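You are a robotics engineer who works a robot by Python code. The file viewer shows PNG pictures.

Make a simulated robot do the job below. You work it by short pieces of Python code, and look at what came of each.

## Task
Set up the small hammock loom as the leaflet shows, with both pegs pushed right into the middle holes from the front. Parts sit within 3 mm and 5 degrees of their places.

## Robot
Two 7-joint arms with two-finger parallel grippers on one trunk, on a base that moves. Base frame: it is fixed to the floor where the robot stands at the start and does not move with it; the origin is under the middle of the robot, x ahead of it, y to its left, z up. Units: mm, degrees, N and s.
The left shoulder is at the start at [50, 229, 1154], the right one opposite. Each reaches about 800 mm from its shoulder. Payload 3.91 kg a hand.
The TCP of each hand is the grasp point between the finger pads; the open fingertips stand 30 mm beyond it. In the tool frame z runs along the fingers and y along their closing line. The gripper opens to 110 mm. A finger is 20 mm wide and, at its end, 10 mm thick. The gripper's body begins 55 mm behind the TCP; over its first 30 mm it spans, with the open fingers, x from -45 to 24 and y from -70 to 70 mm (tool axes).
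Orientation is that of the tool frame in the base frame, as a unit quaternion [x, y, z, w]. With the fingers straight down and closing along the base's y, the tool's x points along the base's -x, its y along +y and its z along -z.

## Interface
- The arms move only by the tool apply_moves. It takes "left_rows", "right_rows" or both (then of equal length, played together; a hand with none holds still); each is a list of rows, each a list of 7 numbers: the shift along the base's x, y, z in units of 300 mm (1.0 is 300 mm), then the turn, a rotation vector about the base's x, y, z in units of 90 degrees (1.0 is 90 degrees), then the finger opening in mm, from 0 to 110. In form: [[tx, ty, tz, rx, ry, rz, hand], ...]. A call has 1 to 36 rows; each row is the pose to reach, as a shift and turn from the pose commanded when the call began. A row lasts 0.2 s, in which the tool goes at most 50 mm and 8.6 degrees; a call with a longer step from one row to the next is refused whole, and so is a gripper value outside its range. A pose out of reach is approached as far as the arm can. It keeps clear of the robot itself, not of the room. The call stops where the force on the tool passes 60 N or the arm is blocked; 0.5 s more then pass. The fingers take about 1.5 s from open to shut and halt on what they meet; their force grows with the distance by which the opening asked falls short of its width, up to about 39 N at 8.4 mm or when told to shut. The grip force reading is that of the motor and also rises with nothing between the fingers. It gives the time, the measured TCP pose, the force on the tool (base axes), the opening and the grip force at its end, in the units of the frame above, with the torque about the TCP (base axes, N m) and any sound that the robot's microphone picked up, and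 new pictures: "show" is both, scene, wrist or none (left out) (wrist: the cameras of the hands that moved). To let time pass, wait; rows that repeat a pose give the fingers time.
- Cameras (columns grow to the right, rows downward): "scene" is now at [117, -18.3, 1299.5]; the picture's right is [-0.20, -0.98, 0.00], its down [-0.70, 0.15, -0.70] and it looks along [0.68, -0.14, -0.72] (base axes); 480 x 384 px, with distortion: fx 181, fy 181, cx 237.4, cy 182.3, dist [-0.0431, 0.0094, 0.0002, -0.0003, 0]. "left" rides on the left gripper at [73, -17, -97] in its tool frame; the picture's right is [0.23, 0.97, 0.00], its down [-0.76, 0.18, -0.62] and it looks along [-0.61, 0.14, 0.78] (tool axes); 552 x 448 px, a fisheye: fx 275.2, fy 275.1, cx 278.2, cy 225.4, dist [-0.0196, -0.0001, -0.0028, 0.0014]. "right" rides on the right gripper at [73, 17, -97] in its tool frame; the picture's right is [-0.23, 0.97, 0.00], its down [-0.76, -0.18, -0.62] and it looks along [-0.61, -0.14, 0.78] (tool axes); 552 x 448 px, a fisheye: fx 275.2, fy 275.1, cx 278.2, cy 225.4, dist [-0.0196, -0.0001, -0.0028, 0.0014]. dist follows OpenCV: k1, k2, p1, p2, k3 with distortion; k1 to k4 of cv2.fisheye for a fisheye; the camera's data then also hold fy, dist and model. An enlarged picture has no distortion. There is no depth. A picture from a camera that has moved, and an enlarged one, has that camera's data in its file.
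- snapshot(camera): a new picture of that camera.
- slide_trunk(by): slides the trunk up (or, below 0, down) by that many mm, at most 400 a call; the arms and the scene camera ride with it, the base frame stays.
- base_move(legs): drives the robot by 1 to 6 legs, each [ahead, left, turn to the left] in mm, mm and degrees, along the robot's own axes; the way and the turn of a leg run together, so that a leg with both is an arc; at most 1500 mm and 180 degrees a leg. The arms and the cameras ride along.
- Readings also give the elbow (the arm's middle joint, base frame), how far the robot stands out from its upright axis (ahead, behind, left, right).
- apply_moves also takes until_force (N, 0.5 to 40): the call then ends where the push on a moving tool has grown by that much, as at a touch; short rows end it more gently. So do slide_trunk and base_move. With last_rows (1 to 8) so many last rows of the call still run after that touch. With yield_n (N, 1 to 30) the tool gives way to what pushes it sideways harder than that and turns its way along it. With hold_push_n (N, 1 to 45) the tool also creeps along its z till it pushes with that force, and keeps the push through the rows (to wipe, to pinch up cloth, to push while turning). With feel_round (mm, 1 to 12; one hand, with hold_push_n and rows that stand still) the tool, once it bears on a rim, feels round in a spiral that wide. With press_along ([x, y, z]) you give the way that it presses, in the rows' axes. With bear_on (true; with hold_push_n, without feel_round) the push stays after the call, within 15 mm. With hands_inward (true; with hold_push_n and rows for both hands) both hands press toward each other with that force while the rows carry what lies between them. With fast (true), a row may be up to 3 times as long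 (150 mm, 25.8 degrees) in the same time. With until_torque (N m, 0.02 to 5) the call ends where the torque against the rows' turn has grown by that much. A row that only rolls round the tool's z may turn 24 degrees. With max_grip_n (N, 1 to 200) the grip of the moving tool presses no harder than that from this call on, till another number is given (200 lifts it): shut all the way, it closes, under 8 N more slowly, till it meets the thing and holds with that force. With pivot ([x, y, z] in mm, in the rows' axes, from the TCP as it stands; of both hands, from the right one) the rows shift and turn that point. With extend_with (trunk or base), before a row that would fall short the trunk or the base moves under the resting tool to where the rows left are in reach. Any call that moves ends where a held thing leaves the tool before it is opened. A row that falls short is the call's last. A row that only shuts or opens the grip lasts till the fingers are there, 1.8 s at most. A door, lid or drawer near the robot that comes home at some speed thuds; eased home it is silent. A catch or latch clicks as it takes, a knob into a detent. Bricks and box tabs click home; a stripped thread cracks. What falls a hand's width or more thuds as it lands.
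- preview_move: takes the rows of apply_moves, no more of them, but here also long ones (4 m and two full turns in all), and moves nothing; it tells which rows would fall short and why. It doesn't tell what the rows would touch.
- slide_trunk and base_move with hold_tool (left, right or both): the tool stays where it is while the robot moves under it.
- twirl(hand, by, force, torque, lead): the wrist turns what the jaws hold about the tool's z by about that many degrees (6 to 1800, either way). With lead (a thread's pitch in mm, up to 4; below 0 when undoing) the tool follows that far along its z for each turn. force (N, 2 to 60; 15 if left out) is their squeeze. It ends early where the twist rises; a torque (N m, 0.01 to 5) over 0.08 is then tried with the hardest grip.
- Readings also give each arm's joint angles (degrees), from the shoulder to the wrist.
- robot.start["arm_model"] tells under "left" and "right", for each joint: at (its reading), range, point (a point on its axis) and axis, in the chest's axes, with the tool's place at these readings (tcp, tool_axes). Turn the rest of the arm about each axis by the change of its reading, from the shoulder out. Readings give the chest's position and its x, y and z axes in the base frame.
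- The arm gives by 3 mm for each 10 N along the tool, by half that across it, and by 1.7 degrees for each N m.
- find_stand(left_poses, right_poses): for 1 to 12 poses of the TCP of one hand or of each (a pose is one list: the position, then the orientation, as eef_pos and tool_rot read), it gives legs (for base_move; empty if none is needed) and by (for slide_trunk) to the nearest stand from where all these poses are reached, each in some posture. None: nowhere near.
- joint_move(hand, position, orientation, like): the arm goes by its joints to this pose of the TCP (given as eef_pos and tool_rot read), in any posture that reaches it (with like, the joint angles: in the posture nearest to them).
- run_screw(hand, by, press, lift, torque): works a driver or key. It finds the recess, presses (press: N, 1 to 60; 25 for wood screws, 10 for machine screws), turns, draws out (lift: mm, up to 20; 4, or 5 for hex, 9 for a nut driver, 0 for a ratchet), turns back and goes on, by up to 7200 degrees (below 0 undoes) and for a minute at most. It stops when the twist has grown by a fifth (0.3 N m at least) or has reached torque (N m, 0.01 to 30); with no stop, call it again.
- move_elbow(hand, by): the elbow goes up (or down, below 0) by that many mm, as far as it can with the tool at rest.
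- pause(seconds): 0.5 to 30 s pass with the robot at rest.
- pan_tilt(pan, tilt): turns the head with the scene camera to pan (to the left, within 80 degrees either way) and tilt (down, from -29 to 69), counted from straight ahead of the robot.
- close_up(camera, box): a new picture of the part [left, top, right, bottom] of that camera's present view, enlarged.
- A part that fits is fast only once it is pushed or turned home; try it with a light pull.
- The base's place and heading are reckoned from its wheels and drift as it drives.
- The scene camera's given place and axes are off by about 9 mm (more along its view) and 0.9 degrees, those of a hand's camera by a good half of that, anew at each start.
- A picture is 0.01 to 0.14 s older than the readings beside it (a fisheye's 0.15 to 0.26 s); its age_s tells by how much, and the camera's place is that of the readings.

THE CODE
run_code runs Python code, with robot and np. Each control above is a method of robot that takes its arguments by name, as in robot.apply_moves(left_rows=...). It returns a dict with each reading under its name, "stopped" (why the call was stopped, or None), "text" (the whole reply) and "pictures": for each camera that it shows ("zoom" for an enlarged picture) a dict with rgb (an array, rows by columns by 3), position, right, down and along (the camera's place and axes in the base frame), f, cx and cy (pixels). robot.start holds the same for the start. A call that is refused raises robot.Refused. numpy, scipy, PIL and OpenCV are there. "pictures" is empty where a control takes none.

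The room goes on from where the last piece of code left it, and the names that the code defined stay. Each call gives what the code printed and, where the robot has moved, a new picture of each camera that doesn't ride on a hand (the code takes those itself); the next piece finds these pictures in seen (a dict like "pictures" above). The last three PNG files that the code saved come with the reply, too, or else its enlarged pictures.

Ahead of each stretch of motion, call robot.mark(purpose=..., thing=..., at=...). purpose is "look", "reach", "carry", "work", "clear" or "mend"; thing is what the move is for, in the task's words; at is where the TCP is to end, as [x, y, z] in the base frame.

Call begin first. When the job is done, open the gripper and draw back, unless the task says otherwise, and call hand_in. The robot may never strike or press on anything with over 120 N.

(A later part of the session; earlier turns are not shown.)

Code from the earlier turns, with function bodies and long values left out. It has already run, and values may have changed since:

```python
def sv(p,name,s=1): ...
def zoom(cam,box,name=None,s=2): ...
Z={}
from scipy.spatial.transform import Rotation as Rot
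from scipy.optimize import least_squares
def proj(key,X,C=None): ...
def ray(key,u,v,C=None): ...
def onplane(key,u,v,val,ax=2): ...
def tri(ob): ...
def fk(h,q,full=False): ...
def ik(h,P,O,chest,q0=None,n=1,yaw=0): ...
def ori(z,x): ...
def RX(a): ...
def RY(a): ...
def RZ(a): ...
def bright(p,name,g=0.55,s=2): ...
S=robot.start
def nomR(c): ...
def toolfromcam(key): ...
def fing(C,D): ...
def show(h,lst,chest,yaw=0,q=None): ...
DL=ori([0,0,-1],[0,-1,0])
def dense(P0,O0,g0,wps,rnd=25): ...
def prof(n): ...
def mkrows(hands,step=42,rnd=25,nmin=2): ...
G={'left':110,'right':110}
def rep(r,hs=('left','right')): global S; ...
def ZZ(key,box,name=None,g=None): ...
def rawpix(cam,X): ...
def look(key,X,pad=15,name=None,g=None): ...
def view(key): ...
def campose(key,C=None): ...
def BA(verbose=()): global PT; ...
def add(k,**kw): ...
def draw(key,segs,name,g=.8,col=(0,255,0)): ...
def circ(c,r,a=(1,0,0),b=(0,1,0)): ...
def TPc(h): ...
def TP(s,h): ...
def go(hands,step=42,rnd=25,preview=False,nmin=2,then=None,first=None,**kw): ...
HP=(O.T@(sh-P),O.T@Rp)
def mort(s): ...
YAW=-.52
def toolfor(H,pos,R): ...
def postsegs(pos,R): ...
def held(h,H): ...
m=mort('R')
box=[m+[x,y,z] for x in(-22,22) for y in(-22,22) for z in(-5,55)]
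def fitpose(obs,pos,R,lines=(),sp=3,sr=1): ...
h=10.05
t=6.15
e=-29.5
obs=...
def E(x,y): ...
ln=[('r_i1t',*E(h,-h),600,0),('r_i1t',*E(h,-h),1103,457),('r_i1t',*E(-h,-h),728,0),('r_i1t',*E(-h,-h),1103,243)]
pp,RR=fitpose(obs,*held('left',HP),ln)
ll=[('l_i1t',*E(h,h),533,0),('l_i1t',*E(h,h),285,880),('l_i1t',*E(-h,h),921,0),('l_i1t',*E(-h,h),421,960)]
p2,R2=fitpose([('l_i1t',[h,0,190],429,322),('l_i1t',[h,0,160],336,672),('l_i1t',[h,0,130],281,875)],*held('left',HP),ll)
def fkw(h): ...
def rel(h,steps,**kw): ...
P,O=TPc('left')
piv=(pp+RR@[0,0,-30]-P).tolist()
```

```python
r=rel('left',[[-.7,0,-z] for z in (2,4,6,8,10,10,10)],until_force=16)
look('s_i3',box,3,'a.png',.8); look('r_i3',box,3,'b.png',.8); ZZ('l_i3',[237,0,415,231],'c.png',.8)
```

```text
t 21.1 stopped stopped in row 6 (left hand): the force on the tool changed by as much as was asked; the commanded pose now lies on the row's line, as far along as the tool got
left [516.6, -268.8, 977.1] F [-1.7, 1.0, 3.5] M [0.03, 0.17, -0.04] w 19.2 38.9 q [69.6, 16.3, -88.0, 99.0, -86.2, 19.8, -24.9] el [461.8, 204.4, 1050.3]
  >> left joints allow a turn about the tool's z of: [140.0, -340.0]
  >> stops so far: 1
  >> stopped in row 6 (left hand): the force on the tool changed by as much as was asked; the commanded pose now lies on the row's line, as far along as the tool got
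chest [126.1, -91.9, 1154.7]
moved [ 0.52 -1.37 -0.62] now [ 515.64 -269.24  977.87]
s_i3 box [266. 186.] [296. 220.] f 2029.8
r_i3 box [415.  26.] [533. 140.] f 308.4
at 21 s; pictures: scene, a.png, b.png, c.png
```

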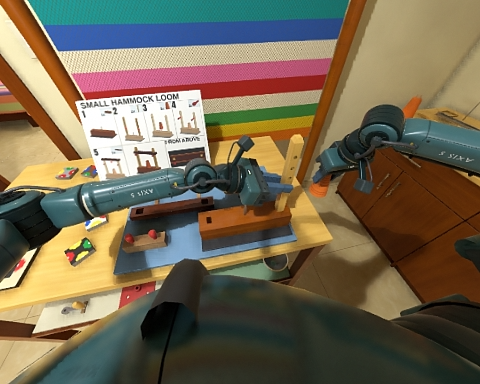

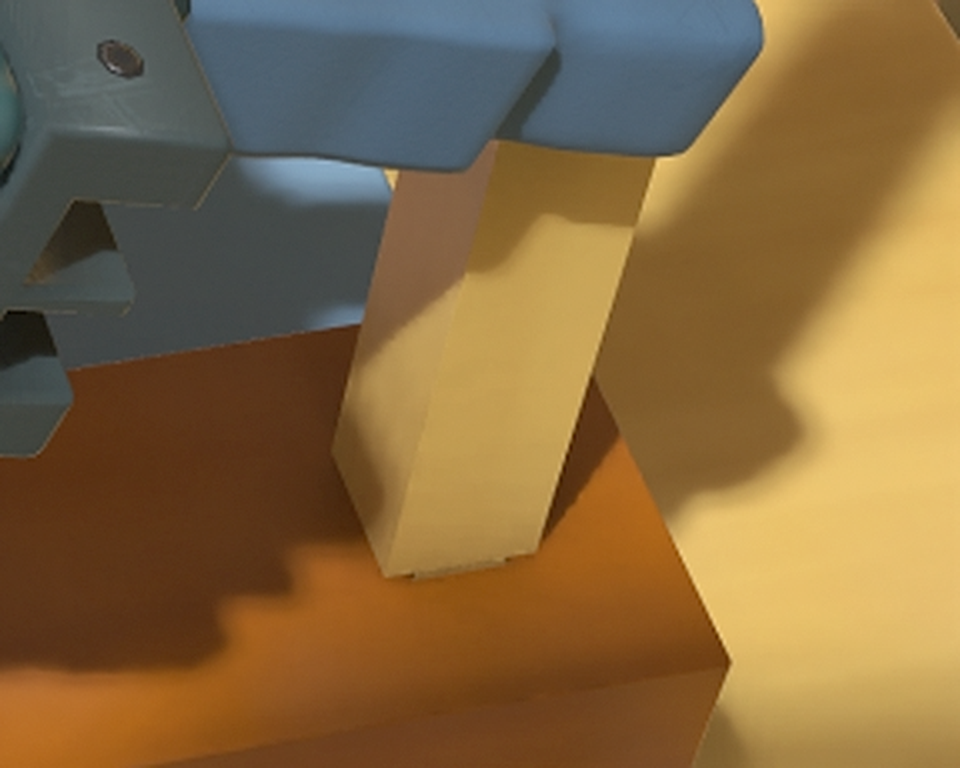

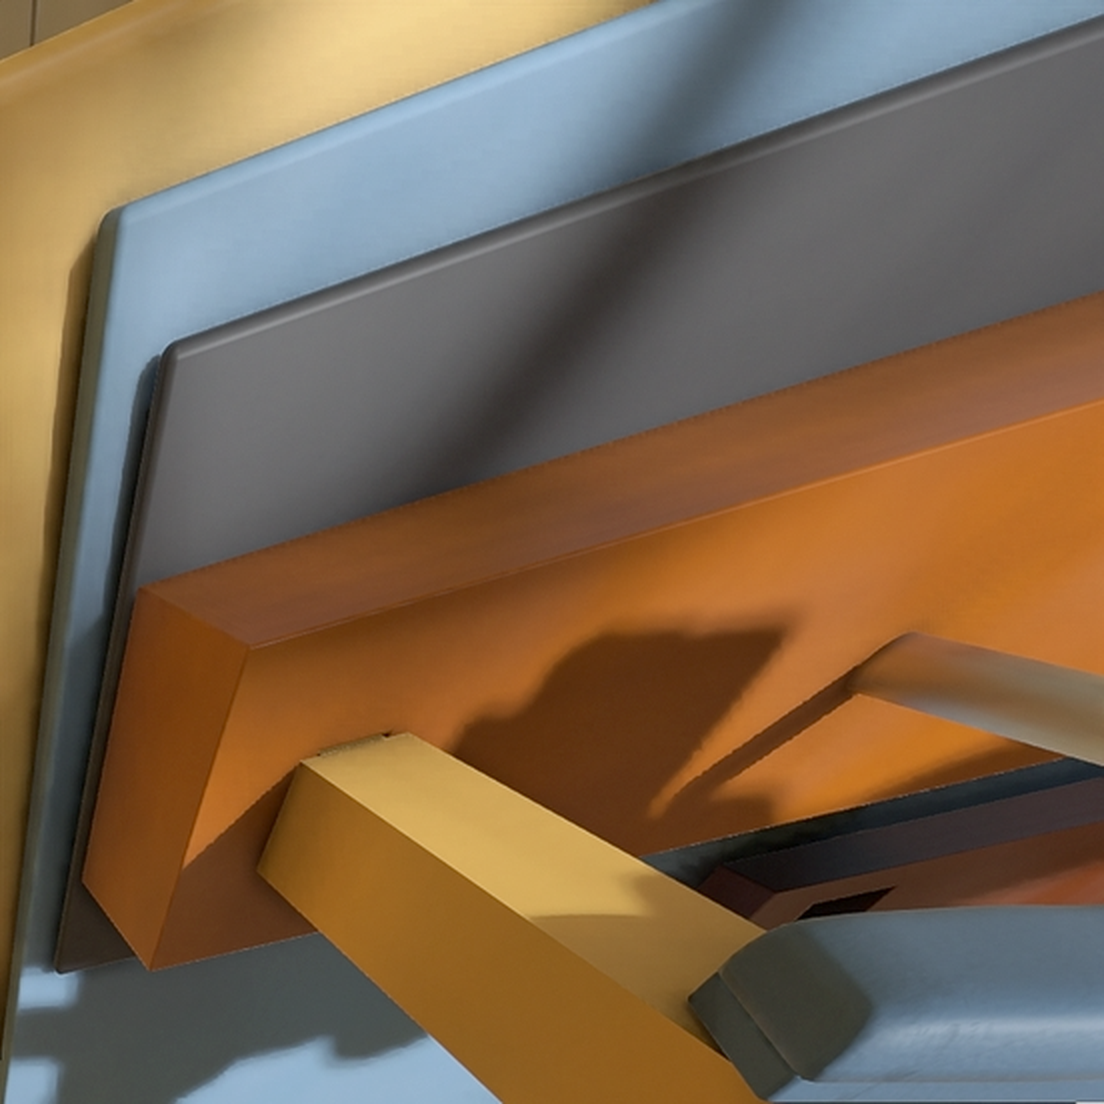

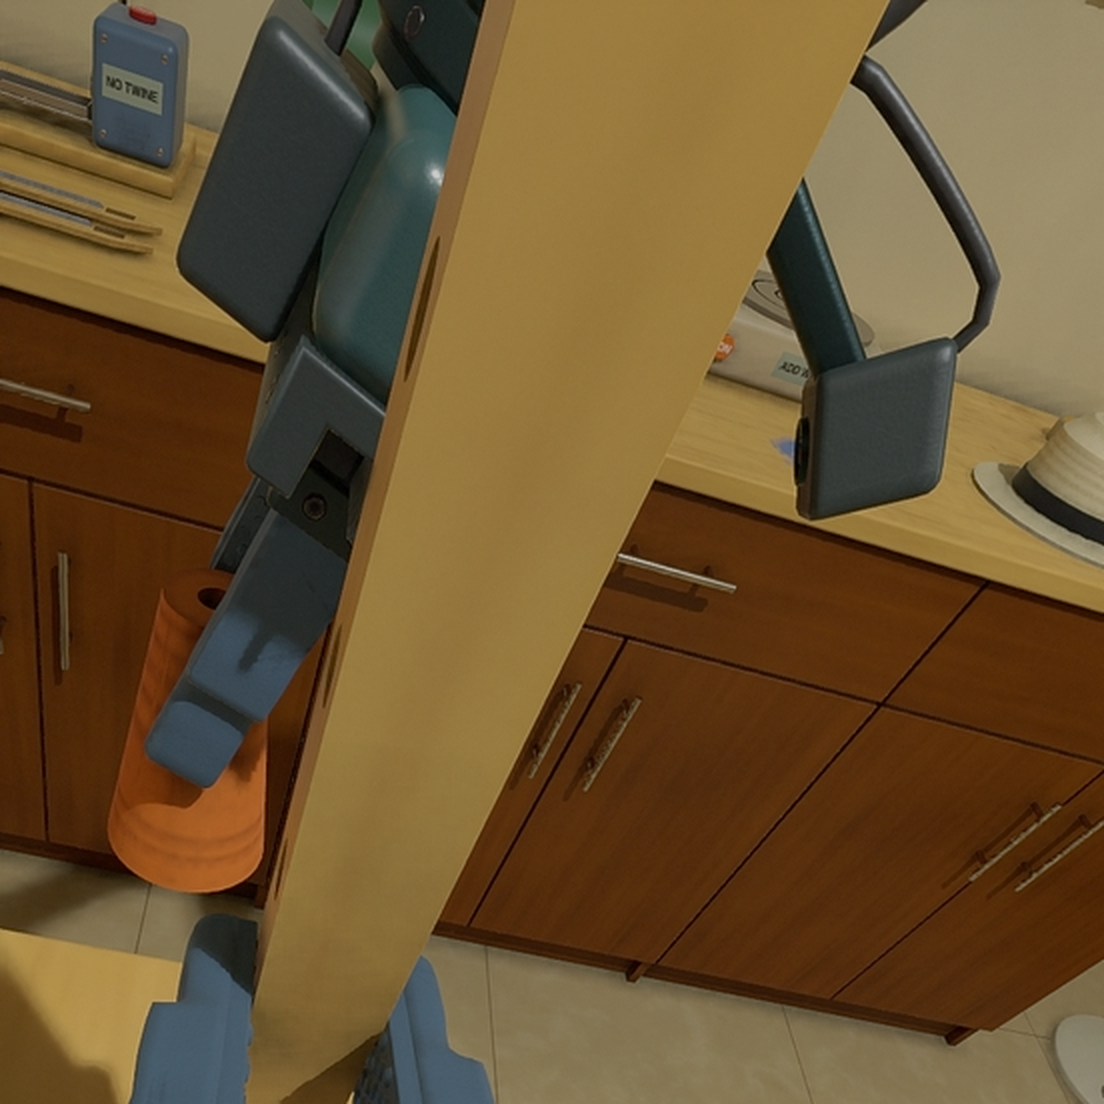

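```python
for nm,a,b in (('sh fl',(387,577),(409,732)),('sh fr',(537,553),(301,762)),('B_fr',(732,662),(251,648))): print(nm,tri([('s_i3',*a),('r_i3',*b)]))
print(PT['B_fr'])
look('r_i4',[m+[x,y,0] for x in(-12,12) for y in(-12,12)],8,'a.png',.8)
```

```text
sh fl [ 506.61 -279.37  871.48]
sh fr [ 506.57 -299.25  871.29]
B_fr [ 486.33 -316.81  871.01]
[ 487.3  -316.91  869.61]
r_i4 box [427.  38.] [474.  83.] f 1205.6
at 21 s; pictures: a.png
```

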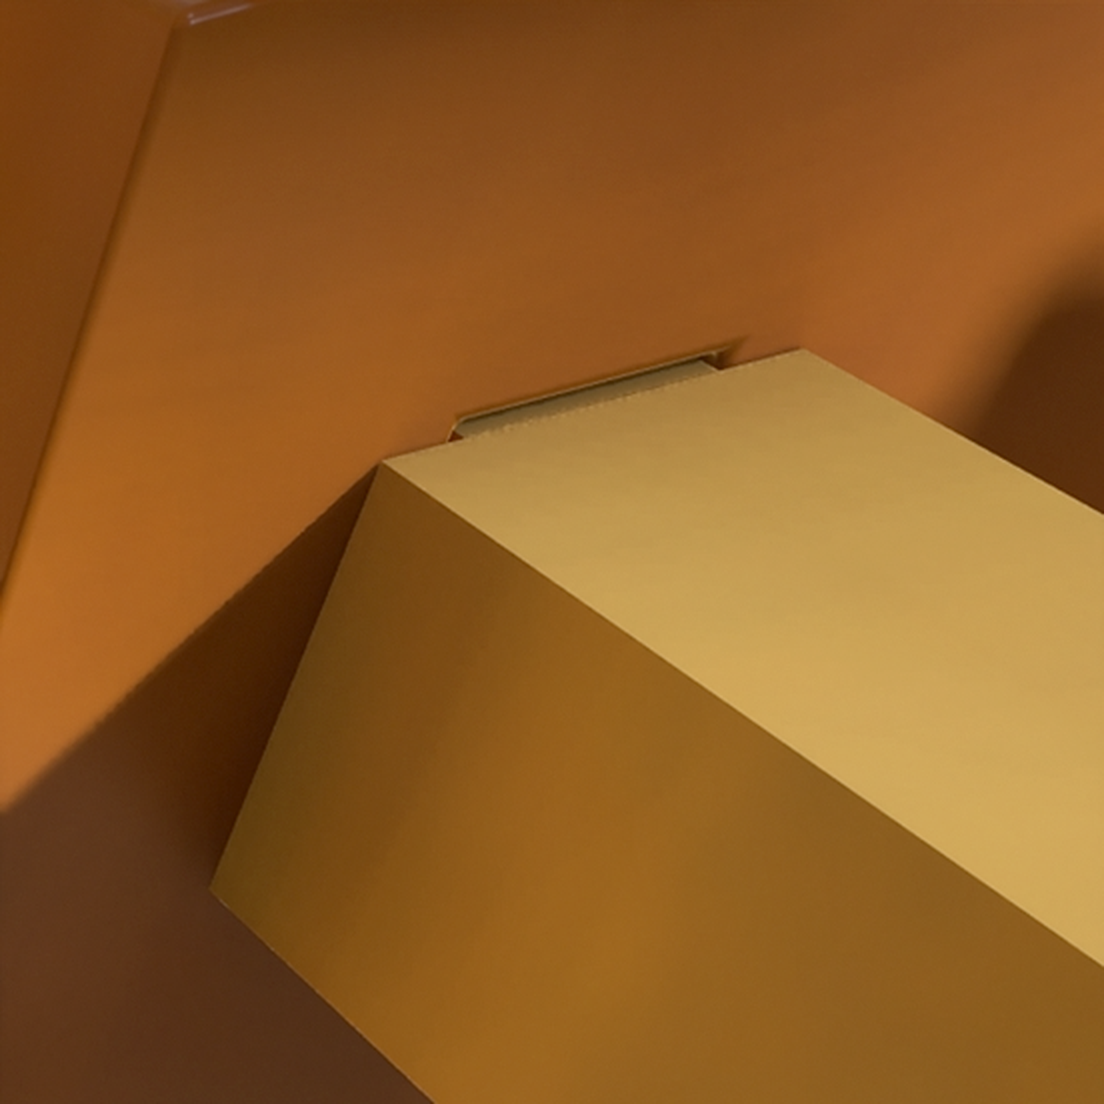

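```python
r=rel('left',[[0,0,z] for z in (1.5,3,4,4,4,4)],until_force=9)
look('r_i5',[m+[x,y,0] for x in(-12,12) for y in(-12,12)],8,'a.png',.8)
```

```text
t 22.4 stopped None
left [516.3, -271.9, 980.9] F [-1.7, 1.7, -1.8] M [0.11, 0.26, -0.05] w 19.2 38.5 q [70.2, 16.1, -87.9, 98.9, -86.2, 20.3, -24.2] el [463.4, 204.4, 1050.3]
  >> left_mean force: [-2.33, 0.42, -1.87]
  >> right_mean force: [-0.41, -0.06, -0.69]
  >> left joints allow a turn about the tool's z of: [140.0, -330.0]
  >> stops so far: 1
chest [126.4, -92.0, 1154.9]
moved [ 0.61 -0.84  3.32] now [ 516.25 -270.08  981.19]
r_i5 box [427.  38.] [474.  83.] f 1205.6
at 22 s; pictures: scene, a.png
```

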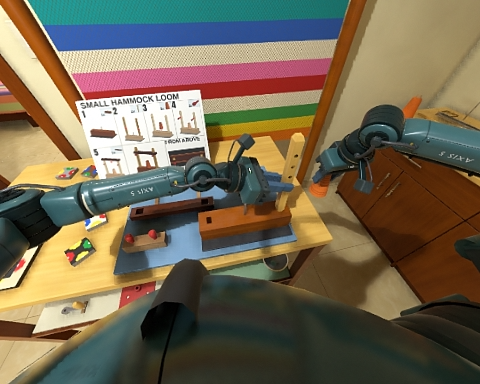

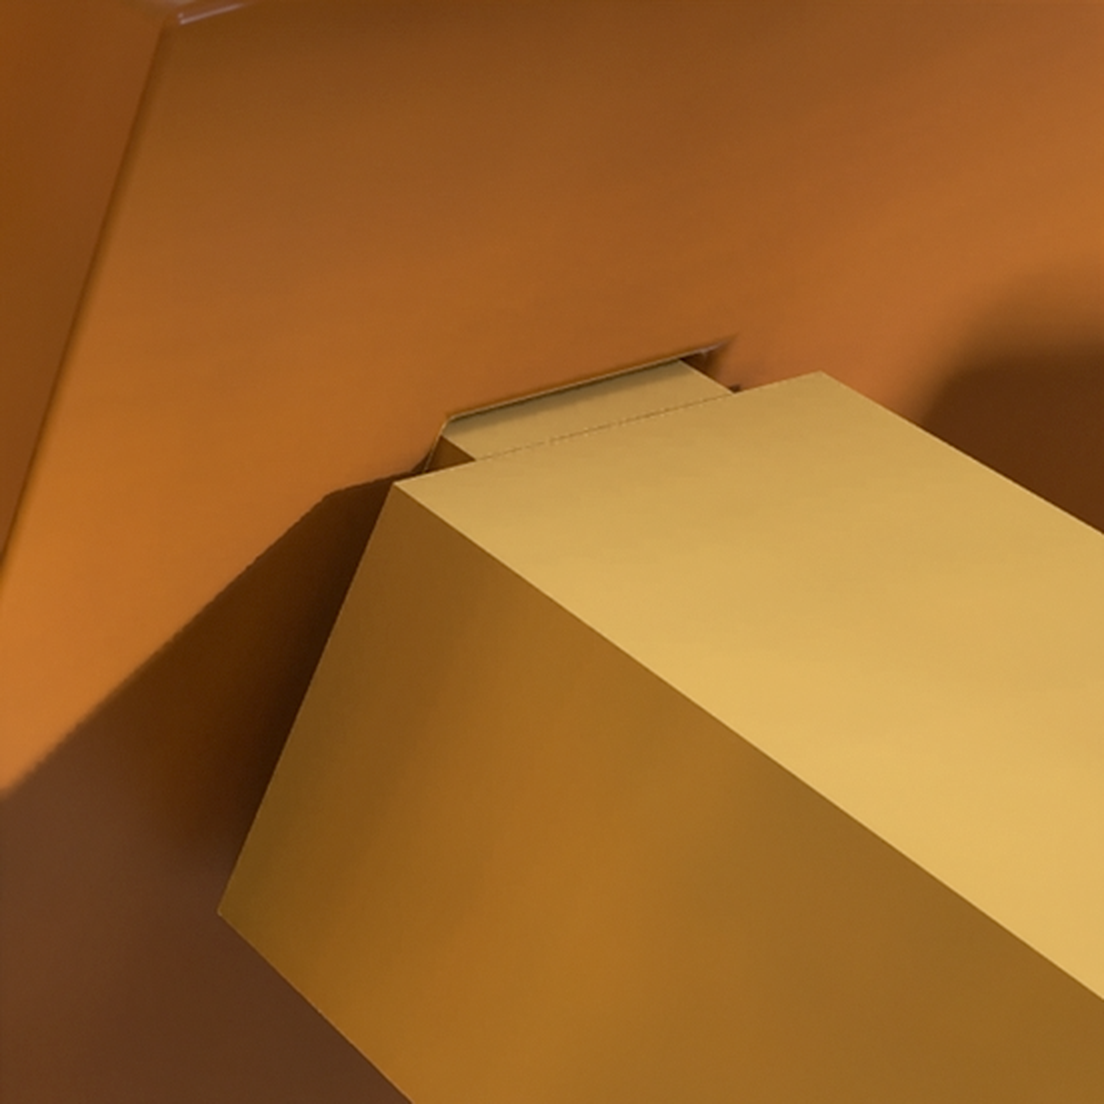

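```python
r=rel('left',[[-1.5,.8,-2],[-1.5,.8,-4]]+[[-1.5,.8,-5]]*6,hold_push_n=30,press_along=[0,0,-1])
look('r_i6',[m+[x,y,0] for x in(-12,12) for y in(-12,12)],8,'a.png',.8); ZZ('l_i6',[237,0,415,231],'c.png',.8)
```

```text
t 24.2 stopped None
left [515.7, -269.2, 976.2] F [-0.4, 2.2, 28.3] M [-0.33, 0.22, -0.11] w 19.2 38.5 q [67.4, 16.3, -86.9, 98.5, -84.8, 18.7, -28.8] el [458.7, 206.0, 1037.3]
  >> left_mean force: [-2.16, 2.81, 28.5]
  >> right_mean force: [-0.06, 0.12, -0.31]
  >> left joints allow a turn about the tool's z of: [140.0, -340.0]
  >> stops so far: 1
chest [124.2, -90.0, 1153.7]
moved [-1.01  0.6  -3.91] now [ 515.24 -269.48  977.28]
r_i6 box [424.  38.] [470.  83.] f 1262.8
at 24 s; pictures: scene, a.png, c.png
```

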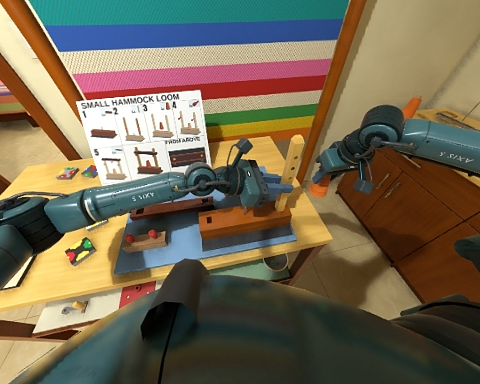

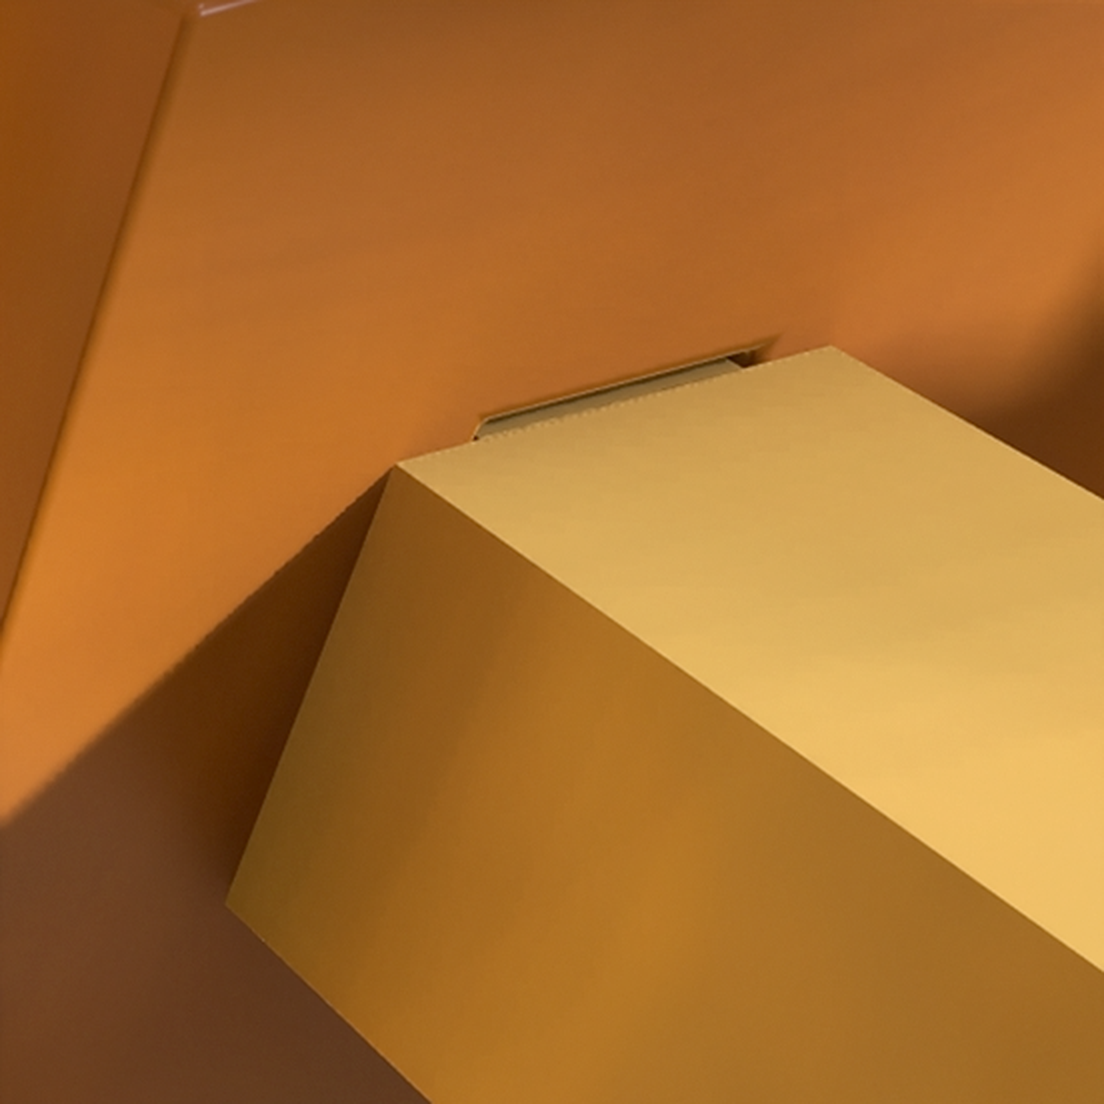

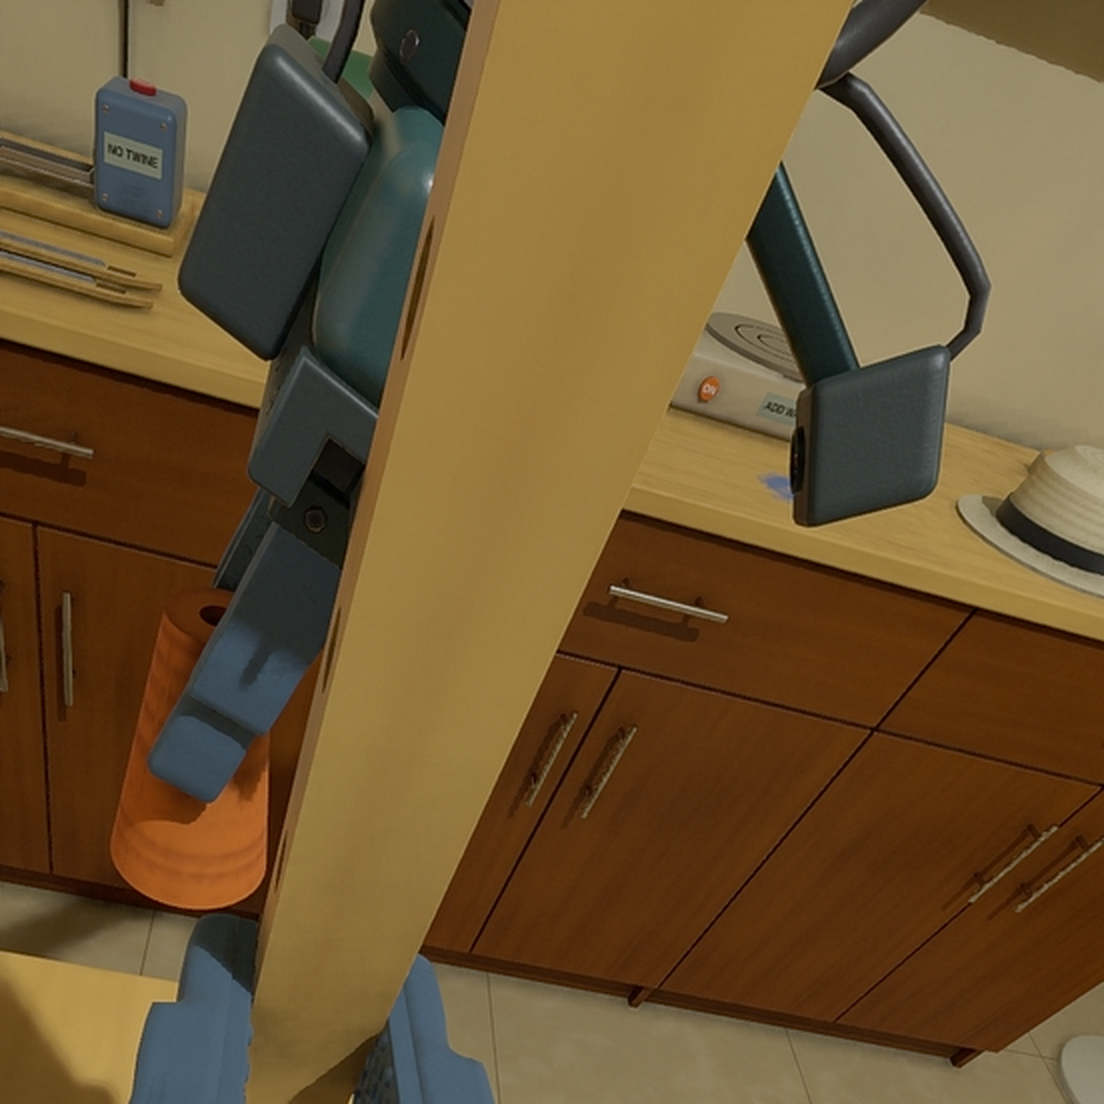

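```python
r=rel('left',[[0,0,z] for z in (4,8,11,13,14,14,14)],until_force=33)
look('r_i7',[m+[x,y,0] for x in(-12,12) for y in(-12,12)],8,'a.png',.8)
```

```text
t 25.8 stopped None
left [514.9, -271.1, 978.4] F [-0.4, -3.0, 5.0] M [-0.43, 0.08, -0.04] w 19.2 38.9 q [68.5, 16.1, -87.4, 98.7, -85.9, 19.2, -26.6] el [459.7, 206.4, 1042.7]
  >> left_mean force: [-0.78, -2.83, 5.04]
  >> right_mean force: [0.17, -0.43, -0.44]
  >> left joints allow a turn about the tool's z of: [140.0, -340.0]
  >> stops so far: 1
chest [125.5, -92.0, 1154.7]
moved [ 0.39 -1.53 -0.14] now [ 515.63 -271.01  977.14]
r_i7 box [426.  36.] [473.  81.] f 1201.7
at 26 s; pictures: scene, a.png
```

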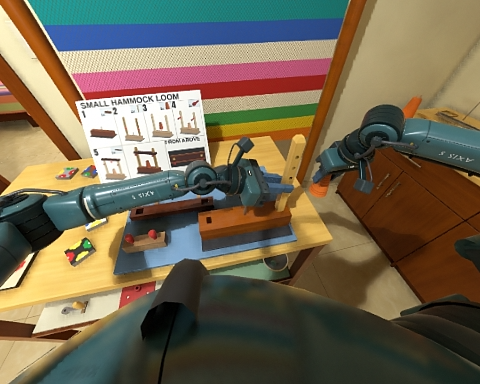

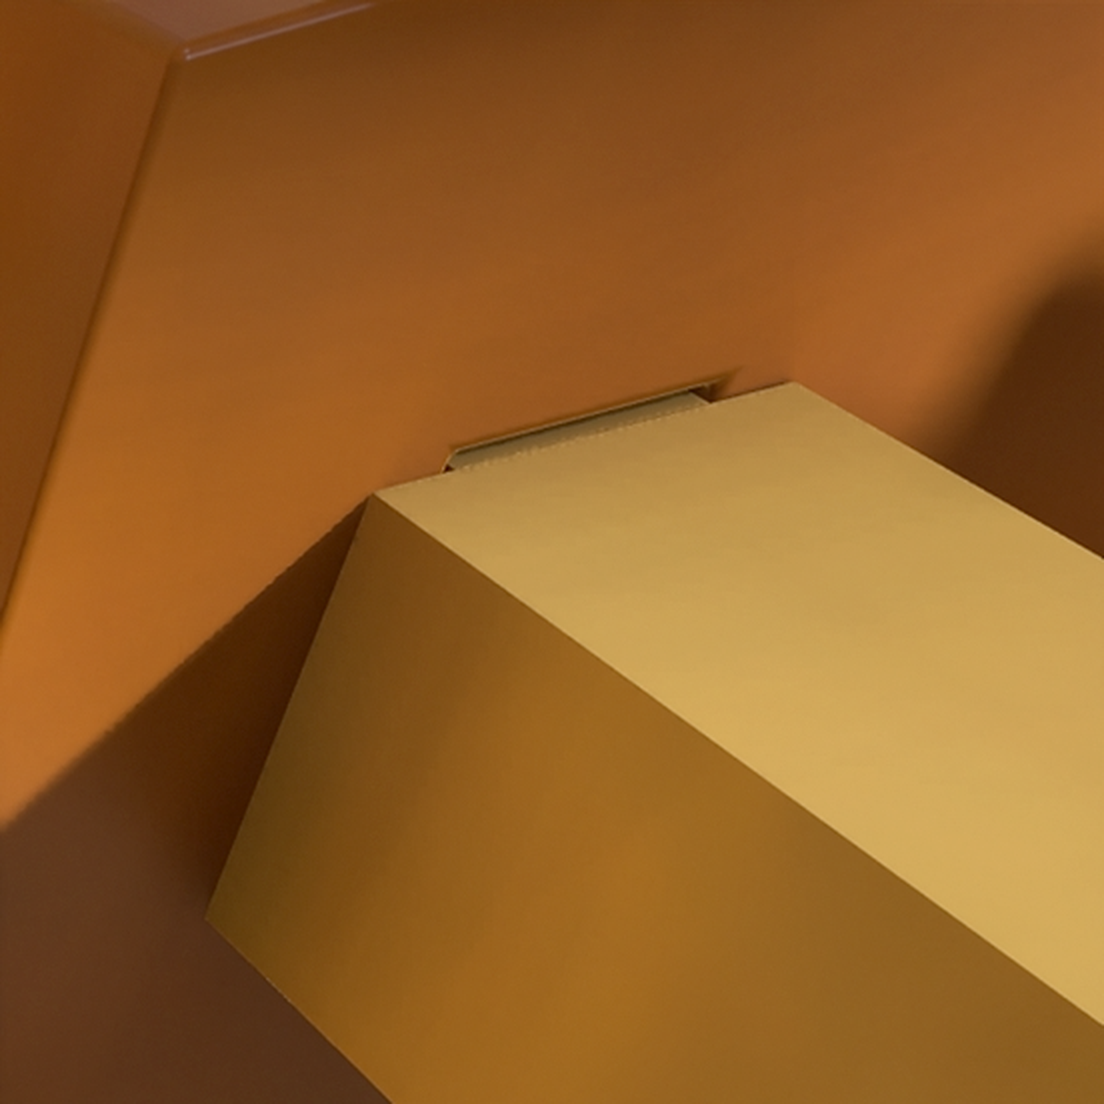

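```python
bl=onplane('l_leaf',636,392,802.5); print(bl, onplane('s_lf',178,213,bl[1],1), tri([('s_posts1',876,116),('l_posts1',84,823)]))
print('leaflet pt',tri([('s_posts',453,32),('l_posts',480,996),('l_posts1',421,1041)]))
OP2=RZ(-.15)@RX(10)@DL; GP2=np.array([737.6,22,828.6])-18*OP2[:,2]
P,O=TPc('left'); G['left']=46
plan={'left':[(P+[2,75,22],O,46),([640,-50,1005],RX(50)@O,46),(GP2+[-8,0,110],OP2,46),(GP2+[0,0,50],OP2,46)]}
go(plan,preview=True); go({'left':plan['left']+[(GP2,OP2,46)]},preview=True)
```

```text
[794.91 303.66 802.5 ] [ 943.43  303.66 1064.7 ] [ 797.85 -117.86  801.14]
leaflet pt [827.45  19.46 858.69]
18 rows every row is in reach
19 rows every row is in reach
at 26 s; pictures: scene
```

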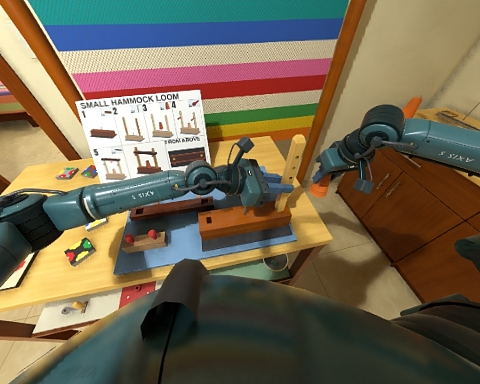

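```python
robot.mark(purpose='clear',thing='first post',at=(P+[2,70,22]).round().tolist())
r=go({'left':[(P+[2,70,22],O,46)]},first={'left':46},step=30)
robot.mark(purpose='reach',thing='second post',at=GP2.round().tolist())
r=go({'left':[([640,-50,1005],RX(50)@O,46),(GP2+[-6,0,95],OP2,46),(GP2+[0,0,2],OP2,46)]},rnd=22)
ZZ('l_g2',[170,20,400,330],'a.png',.7)
look('s_post1',[m+[0,0,-20],m+[0,40,250],m+[0,-40,250]],3); draw('s_post1',postsegs(mort('R'),RZ(YAW)),'c.png')
draw('l_g2',postsegs(np.array([737.7,122.4,828.7]),RZ(-.15)@RX(90)),'a.png')
```

```text
t 28.1 stopped None
left [519.3, -199.3, 996.2] F [-0.7, 0.3, 0.6] M [-0.02, -0.01, -0.03] w 46.3 0.0 q [67.9, 28.7, -82.6, 107.8, -78.6, 25.1, -32.7] el [439.4, 267.5, 1050.1]
  >> left joints allow a turn about the tool's z of: [140.0, -330.0]
  >> stops so far: 1
chest [125.9, -91.9, 1154.8]
 err left [ 2.14  3.12 -3.96] [ 1.44  0.24 -0.03] cam-tcp [ 519.77 -197.89  995.18]
t 31.8 stopped None
left [734.5, 17.4, 845.8] F [0.0, 0.8, -0.8] M [-0.02, 0.03, 0.01] w 46.3 0.0 q [83.7, 2.7, -107.1, 37.5, -88.0, 80.0, -54.2] el [484.6, 133.0, 1112.3]
  >> left joints allow a turn about the tool's z of: [110.0, -220.0]
  >> stops so far: 1
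chest [127.4, -91.6, 1150.6]
 err left [-2.7  -0.89 -2.28] [-0.27  0.04 -0.33] cam-tcp [734.9   17.98 846.04]
s_post1 box [275. 123.] [323. 215.] f 745.4
at 32 s; pictures: scene, c.png, a.png
```

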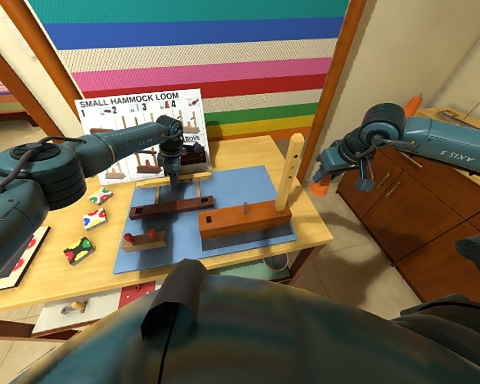

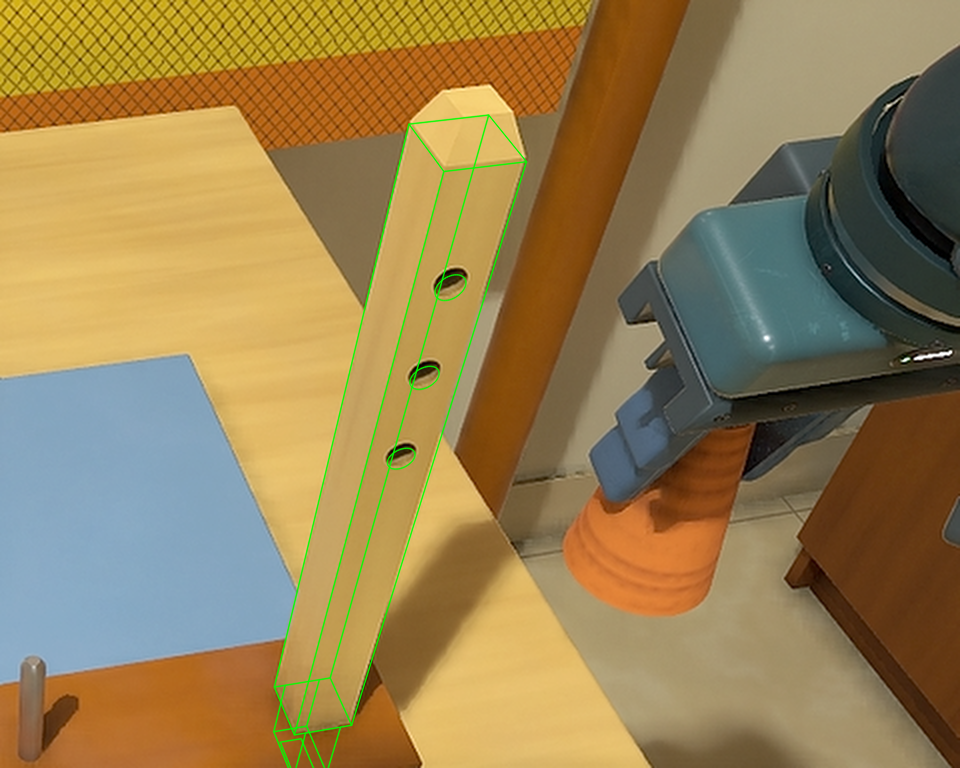

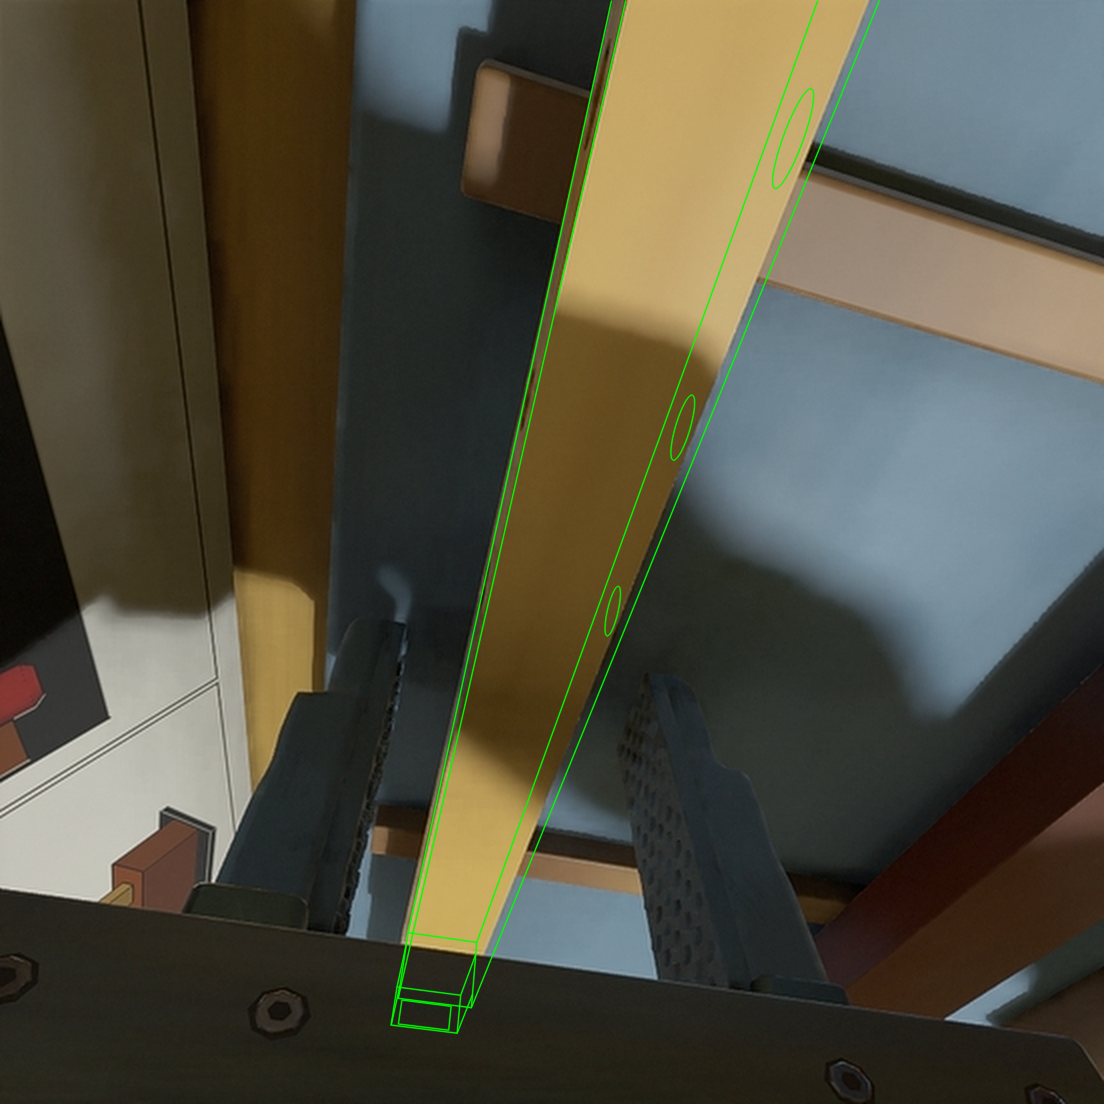

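```python
r=rel('left',[[0,0,0,0,0,0,0]])
P,O=TPc('left'); Rp=O@DL.T@RX(-10)@RX(90); ax=O[:,1]*np.sign(O[0,1])
up=np.cross(ax,[0,0,1]); up/=np.linalg.norm(up); Rp=np.array([ax,np.cross(up,ax),up]).T
hp=O.T@(np.array([737.7,122.4,828.7])-P); hp[1]=0; HP=(hp,O.T@Rp); print(HP)
Pt,Ot=toolfor(HP,mort('L')+[-1,0,32+6],RZ(YAW))
plan={'left':[(P+[-6,0,70],O,0),([625,-25,1045],RX(-65)@O,0),(Pt+[10,3,35],Ot,0),(Pt,Ot,0)]}
rows=mkrows(plan); pv=robot.preview_move(**rows)['text']; print(pv,len(rows['left_rows']))
for a in rows['left_rows']:
    p=P+np.array(a[:3])*300; o=Rot.from_rotvec(np.array(a[3:6])*90,degrees=True).as_matrix()@O
    print((p+o@(HP[0]+HP[1]@[0,0,-32])).round(0),(p+o@(HP[0]+HP[1]@[0,0,236])).round(0))
if pv.startswith('every row') and 17<S['left_width']<22:
    robot.mark(purpose='carry',thing='second post to the left mortise',at=(Pt-[0,0,38]).round().tolist())
    r=go(plan); m=mort('L'); box=[m+[x,y,z] for x in(-32,22) for y in(-22,30) for z in(-5,55)]
    look('s_j1',box,3,'a.png',.8); look('r_j1',box,3,'b.png',.8)
    look('s_j1w',[m+[0,0,-20],m+[0,60,290],m+[0,-60,290],m+[0,150,0]],3); draw('s_j1w',postsegs(*held('left',HP)),'c.png')
```

```text
t 32.5 stopped None
left [734.4, 17.0, 846.3] F [0.1, 0.3, 0.0] M [-0.06, 0.03, 0.02] w 19.4 38.8 q [83.8, 2.5, -107.3, 37.5, -88.2, 80.2, -54.0] el [483.8, 131.1, 1108.4]
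  >> left_mean force: [-0.07, -0.06, 0.25]
  >> right_mean force: [-0.01, -0.17, -0.42]
  >> left joints allow a turn about the tool's z of: [110.0, -220.0]
  >> stops so far: 1
chest [127.4, -91.6, 1150.6]
moved [-1.39 -0.89  0.75] now [733.5   17.1  846.79]
(array([-100.53,    0.  ,   36.28]), array([[-0.  , -0.18,  0.98],
       [-1.  ,  0.  , -0.  ],
       [ 0.  , -0.98, -0.18]]))
every row is in reach 18
[733. 154. 842.] [ 731. -114.  842.]
[731. 154. 868.] [ 729. -114.  869.]
[725. 152. 892.] [ 723. -116.  905.]
[715. 144. 895.] [ 713. -121.  937.]
[704. 134. 893.] [ 702. -124.  966.]
[692. 122. 892.] [ 690. -125.  996.]
[681. 108. 892.] [ 679. -125. 1025.]
[670.  92. 893.] [ 668. -122. 1053.]
[659.  75. 895.] [ 657. -118. 1081.]
[648.  57. 899.] [ 646. -112. 1107.]
[637.  37. 905.] [ 635. -105. 1132.]
[623.  15. 910.] [ 621.  -99. 1152.]
[599. -11. 910.] [ 598.  -95. 1164.]
[572. -40. 908.] [ 571.  -92. 1171.]
[545. -67. 907.] [ 545.  -88. 1174.]
[529. -82. 898.] [ 529.  -87. 1166.]
[522. -87. 884.] [ 522.  -88. 1152.]
[518. -89. 876.] [ 518.  -89. 1144.]
t 36.6 stopped None
left [522.2, -71.1, 1017.2] F [0.4, -0.2, -0.8] M [-0.03, 0.01, -0.02] w 19.3 39.5 q [55.3, 50.6, -68.2, 114.7, -45.3, 34.1, -68.4] el [350.7, 361.4, 1041.1]
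  >> left joints allow a turn about the tool's z of: [120.0, -320.0]
  >> stops so far: 1
chest [127.2, -92.4, 1154.3]
 err left [1.49 0.31 3.72] [-0.02  0.17 -0.11] cam-tcp [ 519.83  -70.14 1016.71]
s_j1 box [191. 197.] [222. 236.] f 1770.9
r_j1 box [542.  49.] [552. 137.] f 342.9
s_j1w box [146. 113.] [228. 233.] f 570.4
at 37 s; pictures: scene, a.png, b.png, c.png
```

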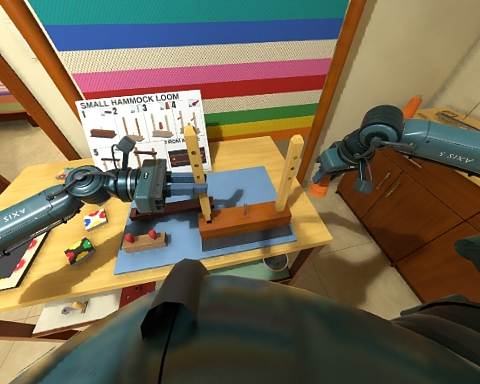

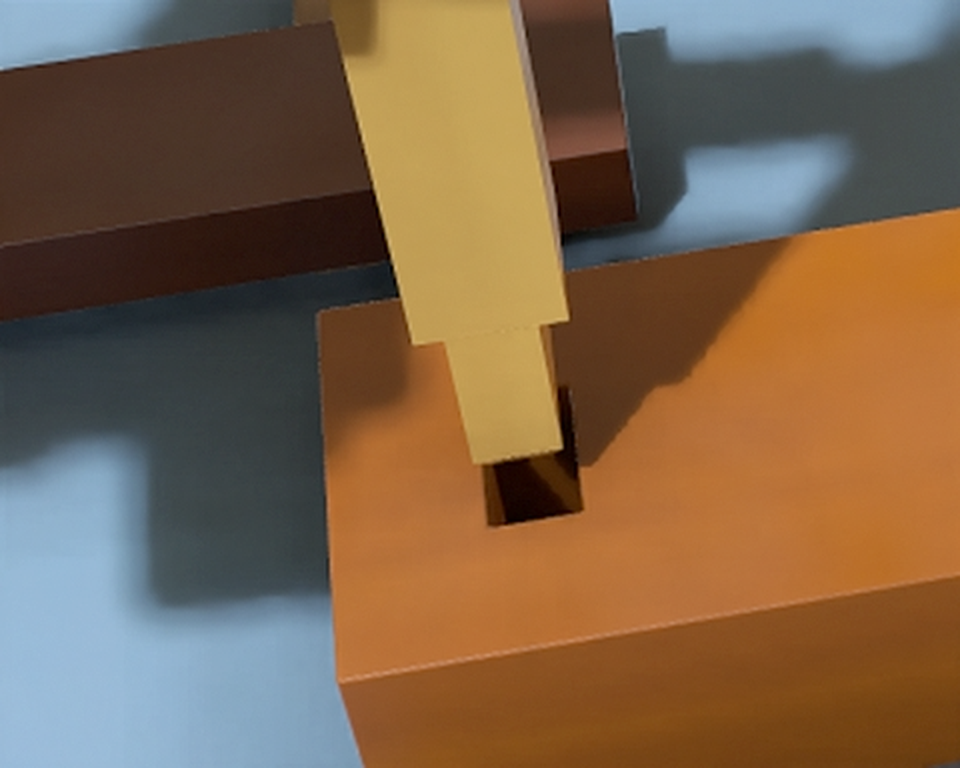

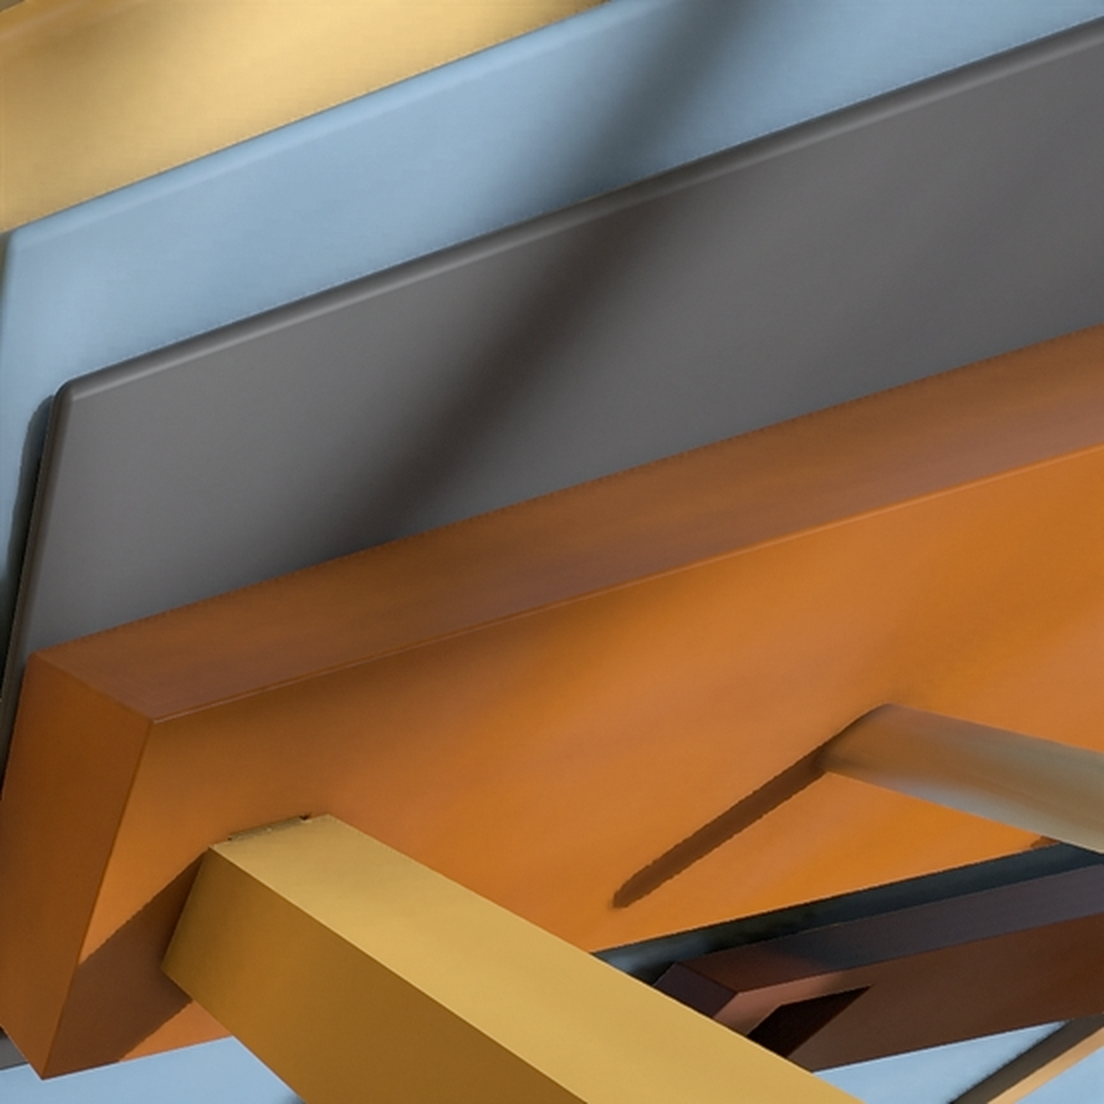

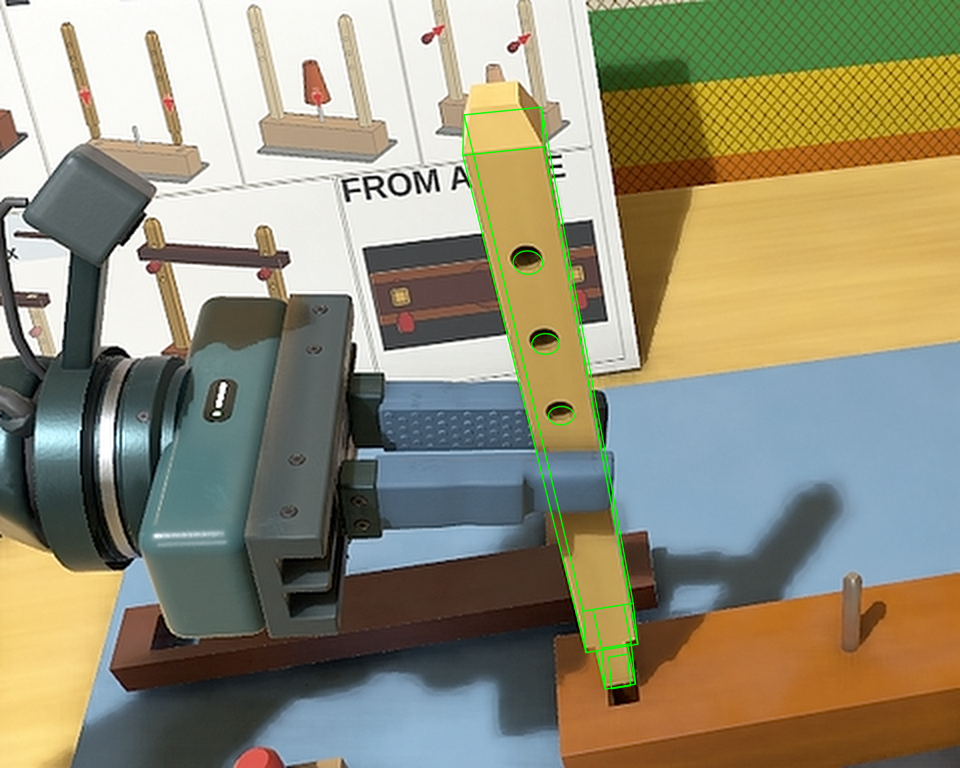

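```python
def lines_x(L):
    A=np.zeros((3,3));b=np.zeros(3)
    for o,d in L:
        d=d/np.linalg.norm(d); M=np.eye(3)-np.outer(d,d); A+=M; b+=M@o
    return np.linalg.solve(A,b)
s1=onplane('l_base1',615,637,869.7); s2=onplane('l_pegs1',32,697,810.5); s3=onplane('s_j1',666,28,810.5)
LS=[(s1,PT['pin']-s1),(s2,PT['K_br']-s2),(s3,PT['R_br']-s3)]; print([d/d[2] for o,d in LS]); LIGHT=lines_x(LS); print(LIGHT)
mf=(onplane('s_j1',487,528,869.7)+onplane('s_j1',583,511,869.7))/2; print('mort front',mf)
for z in (878,879,880,881,882): print(z,(onplane('s_j1',473,465,z)+onplane('s_j1',563,449,z))/2-mf,(onplane('s_j1',412,346,z+29.5)+onplane('s_j1',569,320,z+29.5))/2-mf)
for a,b in (((563,449),(592,465)),((569,320),(690,378))):
    s=onplane('s_j1',*b,869.7); print(lines_x([ray('s_j1',*a),(s,LIGHT-s)])-mf)
look('r_j2',[m+[0,0,50],m+[0,0,240]],20,'a.png',.8)
```

```text
[array([-0.38,  0.36,  1.  ]), array([-0.35,  0.25,  1.  ]), array([-0.35,  0.34,  1.  ])]
[ -94.11  488.66 2671.74]
mort front [508.43 -88.54 869.7 ]
878 [4.97 0.89 8.3 ] [ 5.13  0.94 37.8 ]
879 [4.32 0.83 9.3 ] [ 4.43  0.88 38.8 ]
880 [ 3.66  0.78 10.3 ] [ 3.72  0.82 39.8 ]
881 [ 3.01  0.72 11.3 ] [ 3.02  0.75 40.8 ]
882 [ 2.35  0.66 12.3 ] [ 2.31  0.69 41.8 ]
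[ 3.63 -5.28 10.26]
[ 4.09 -9.76 40.11]
r_j2 box [ 0. 94.] [552. 180.] f 128.7
at 37 s; pictures: a.png
```

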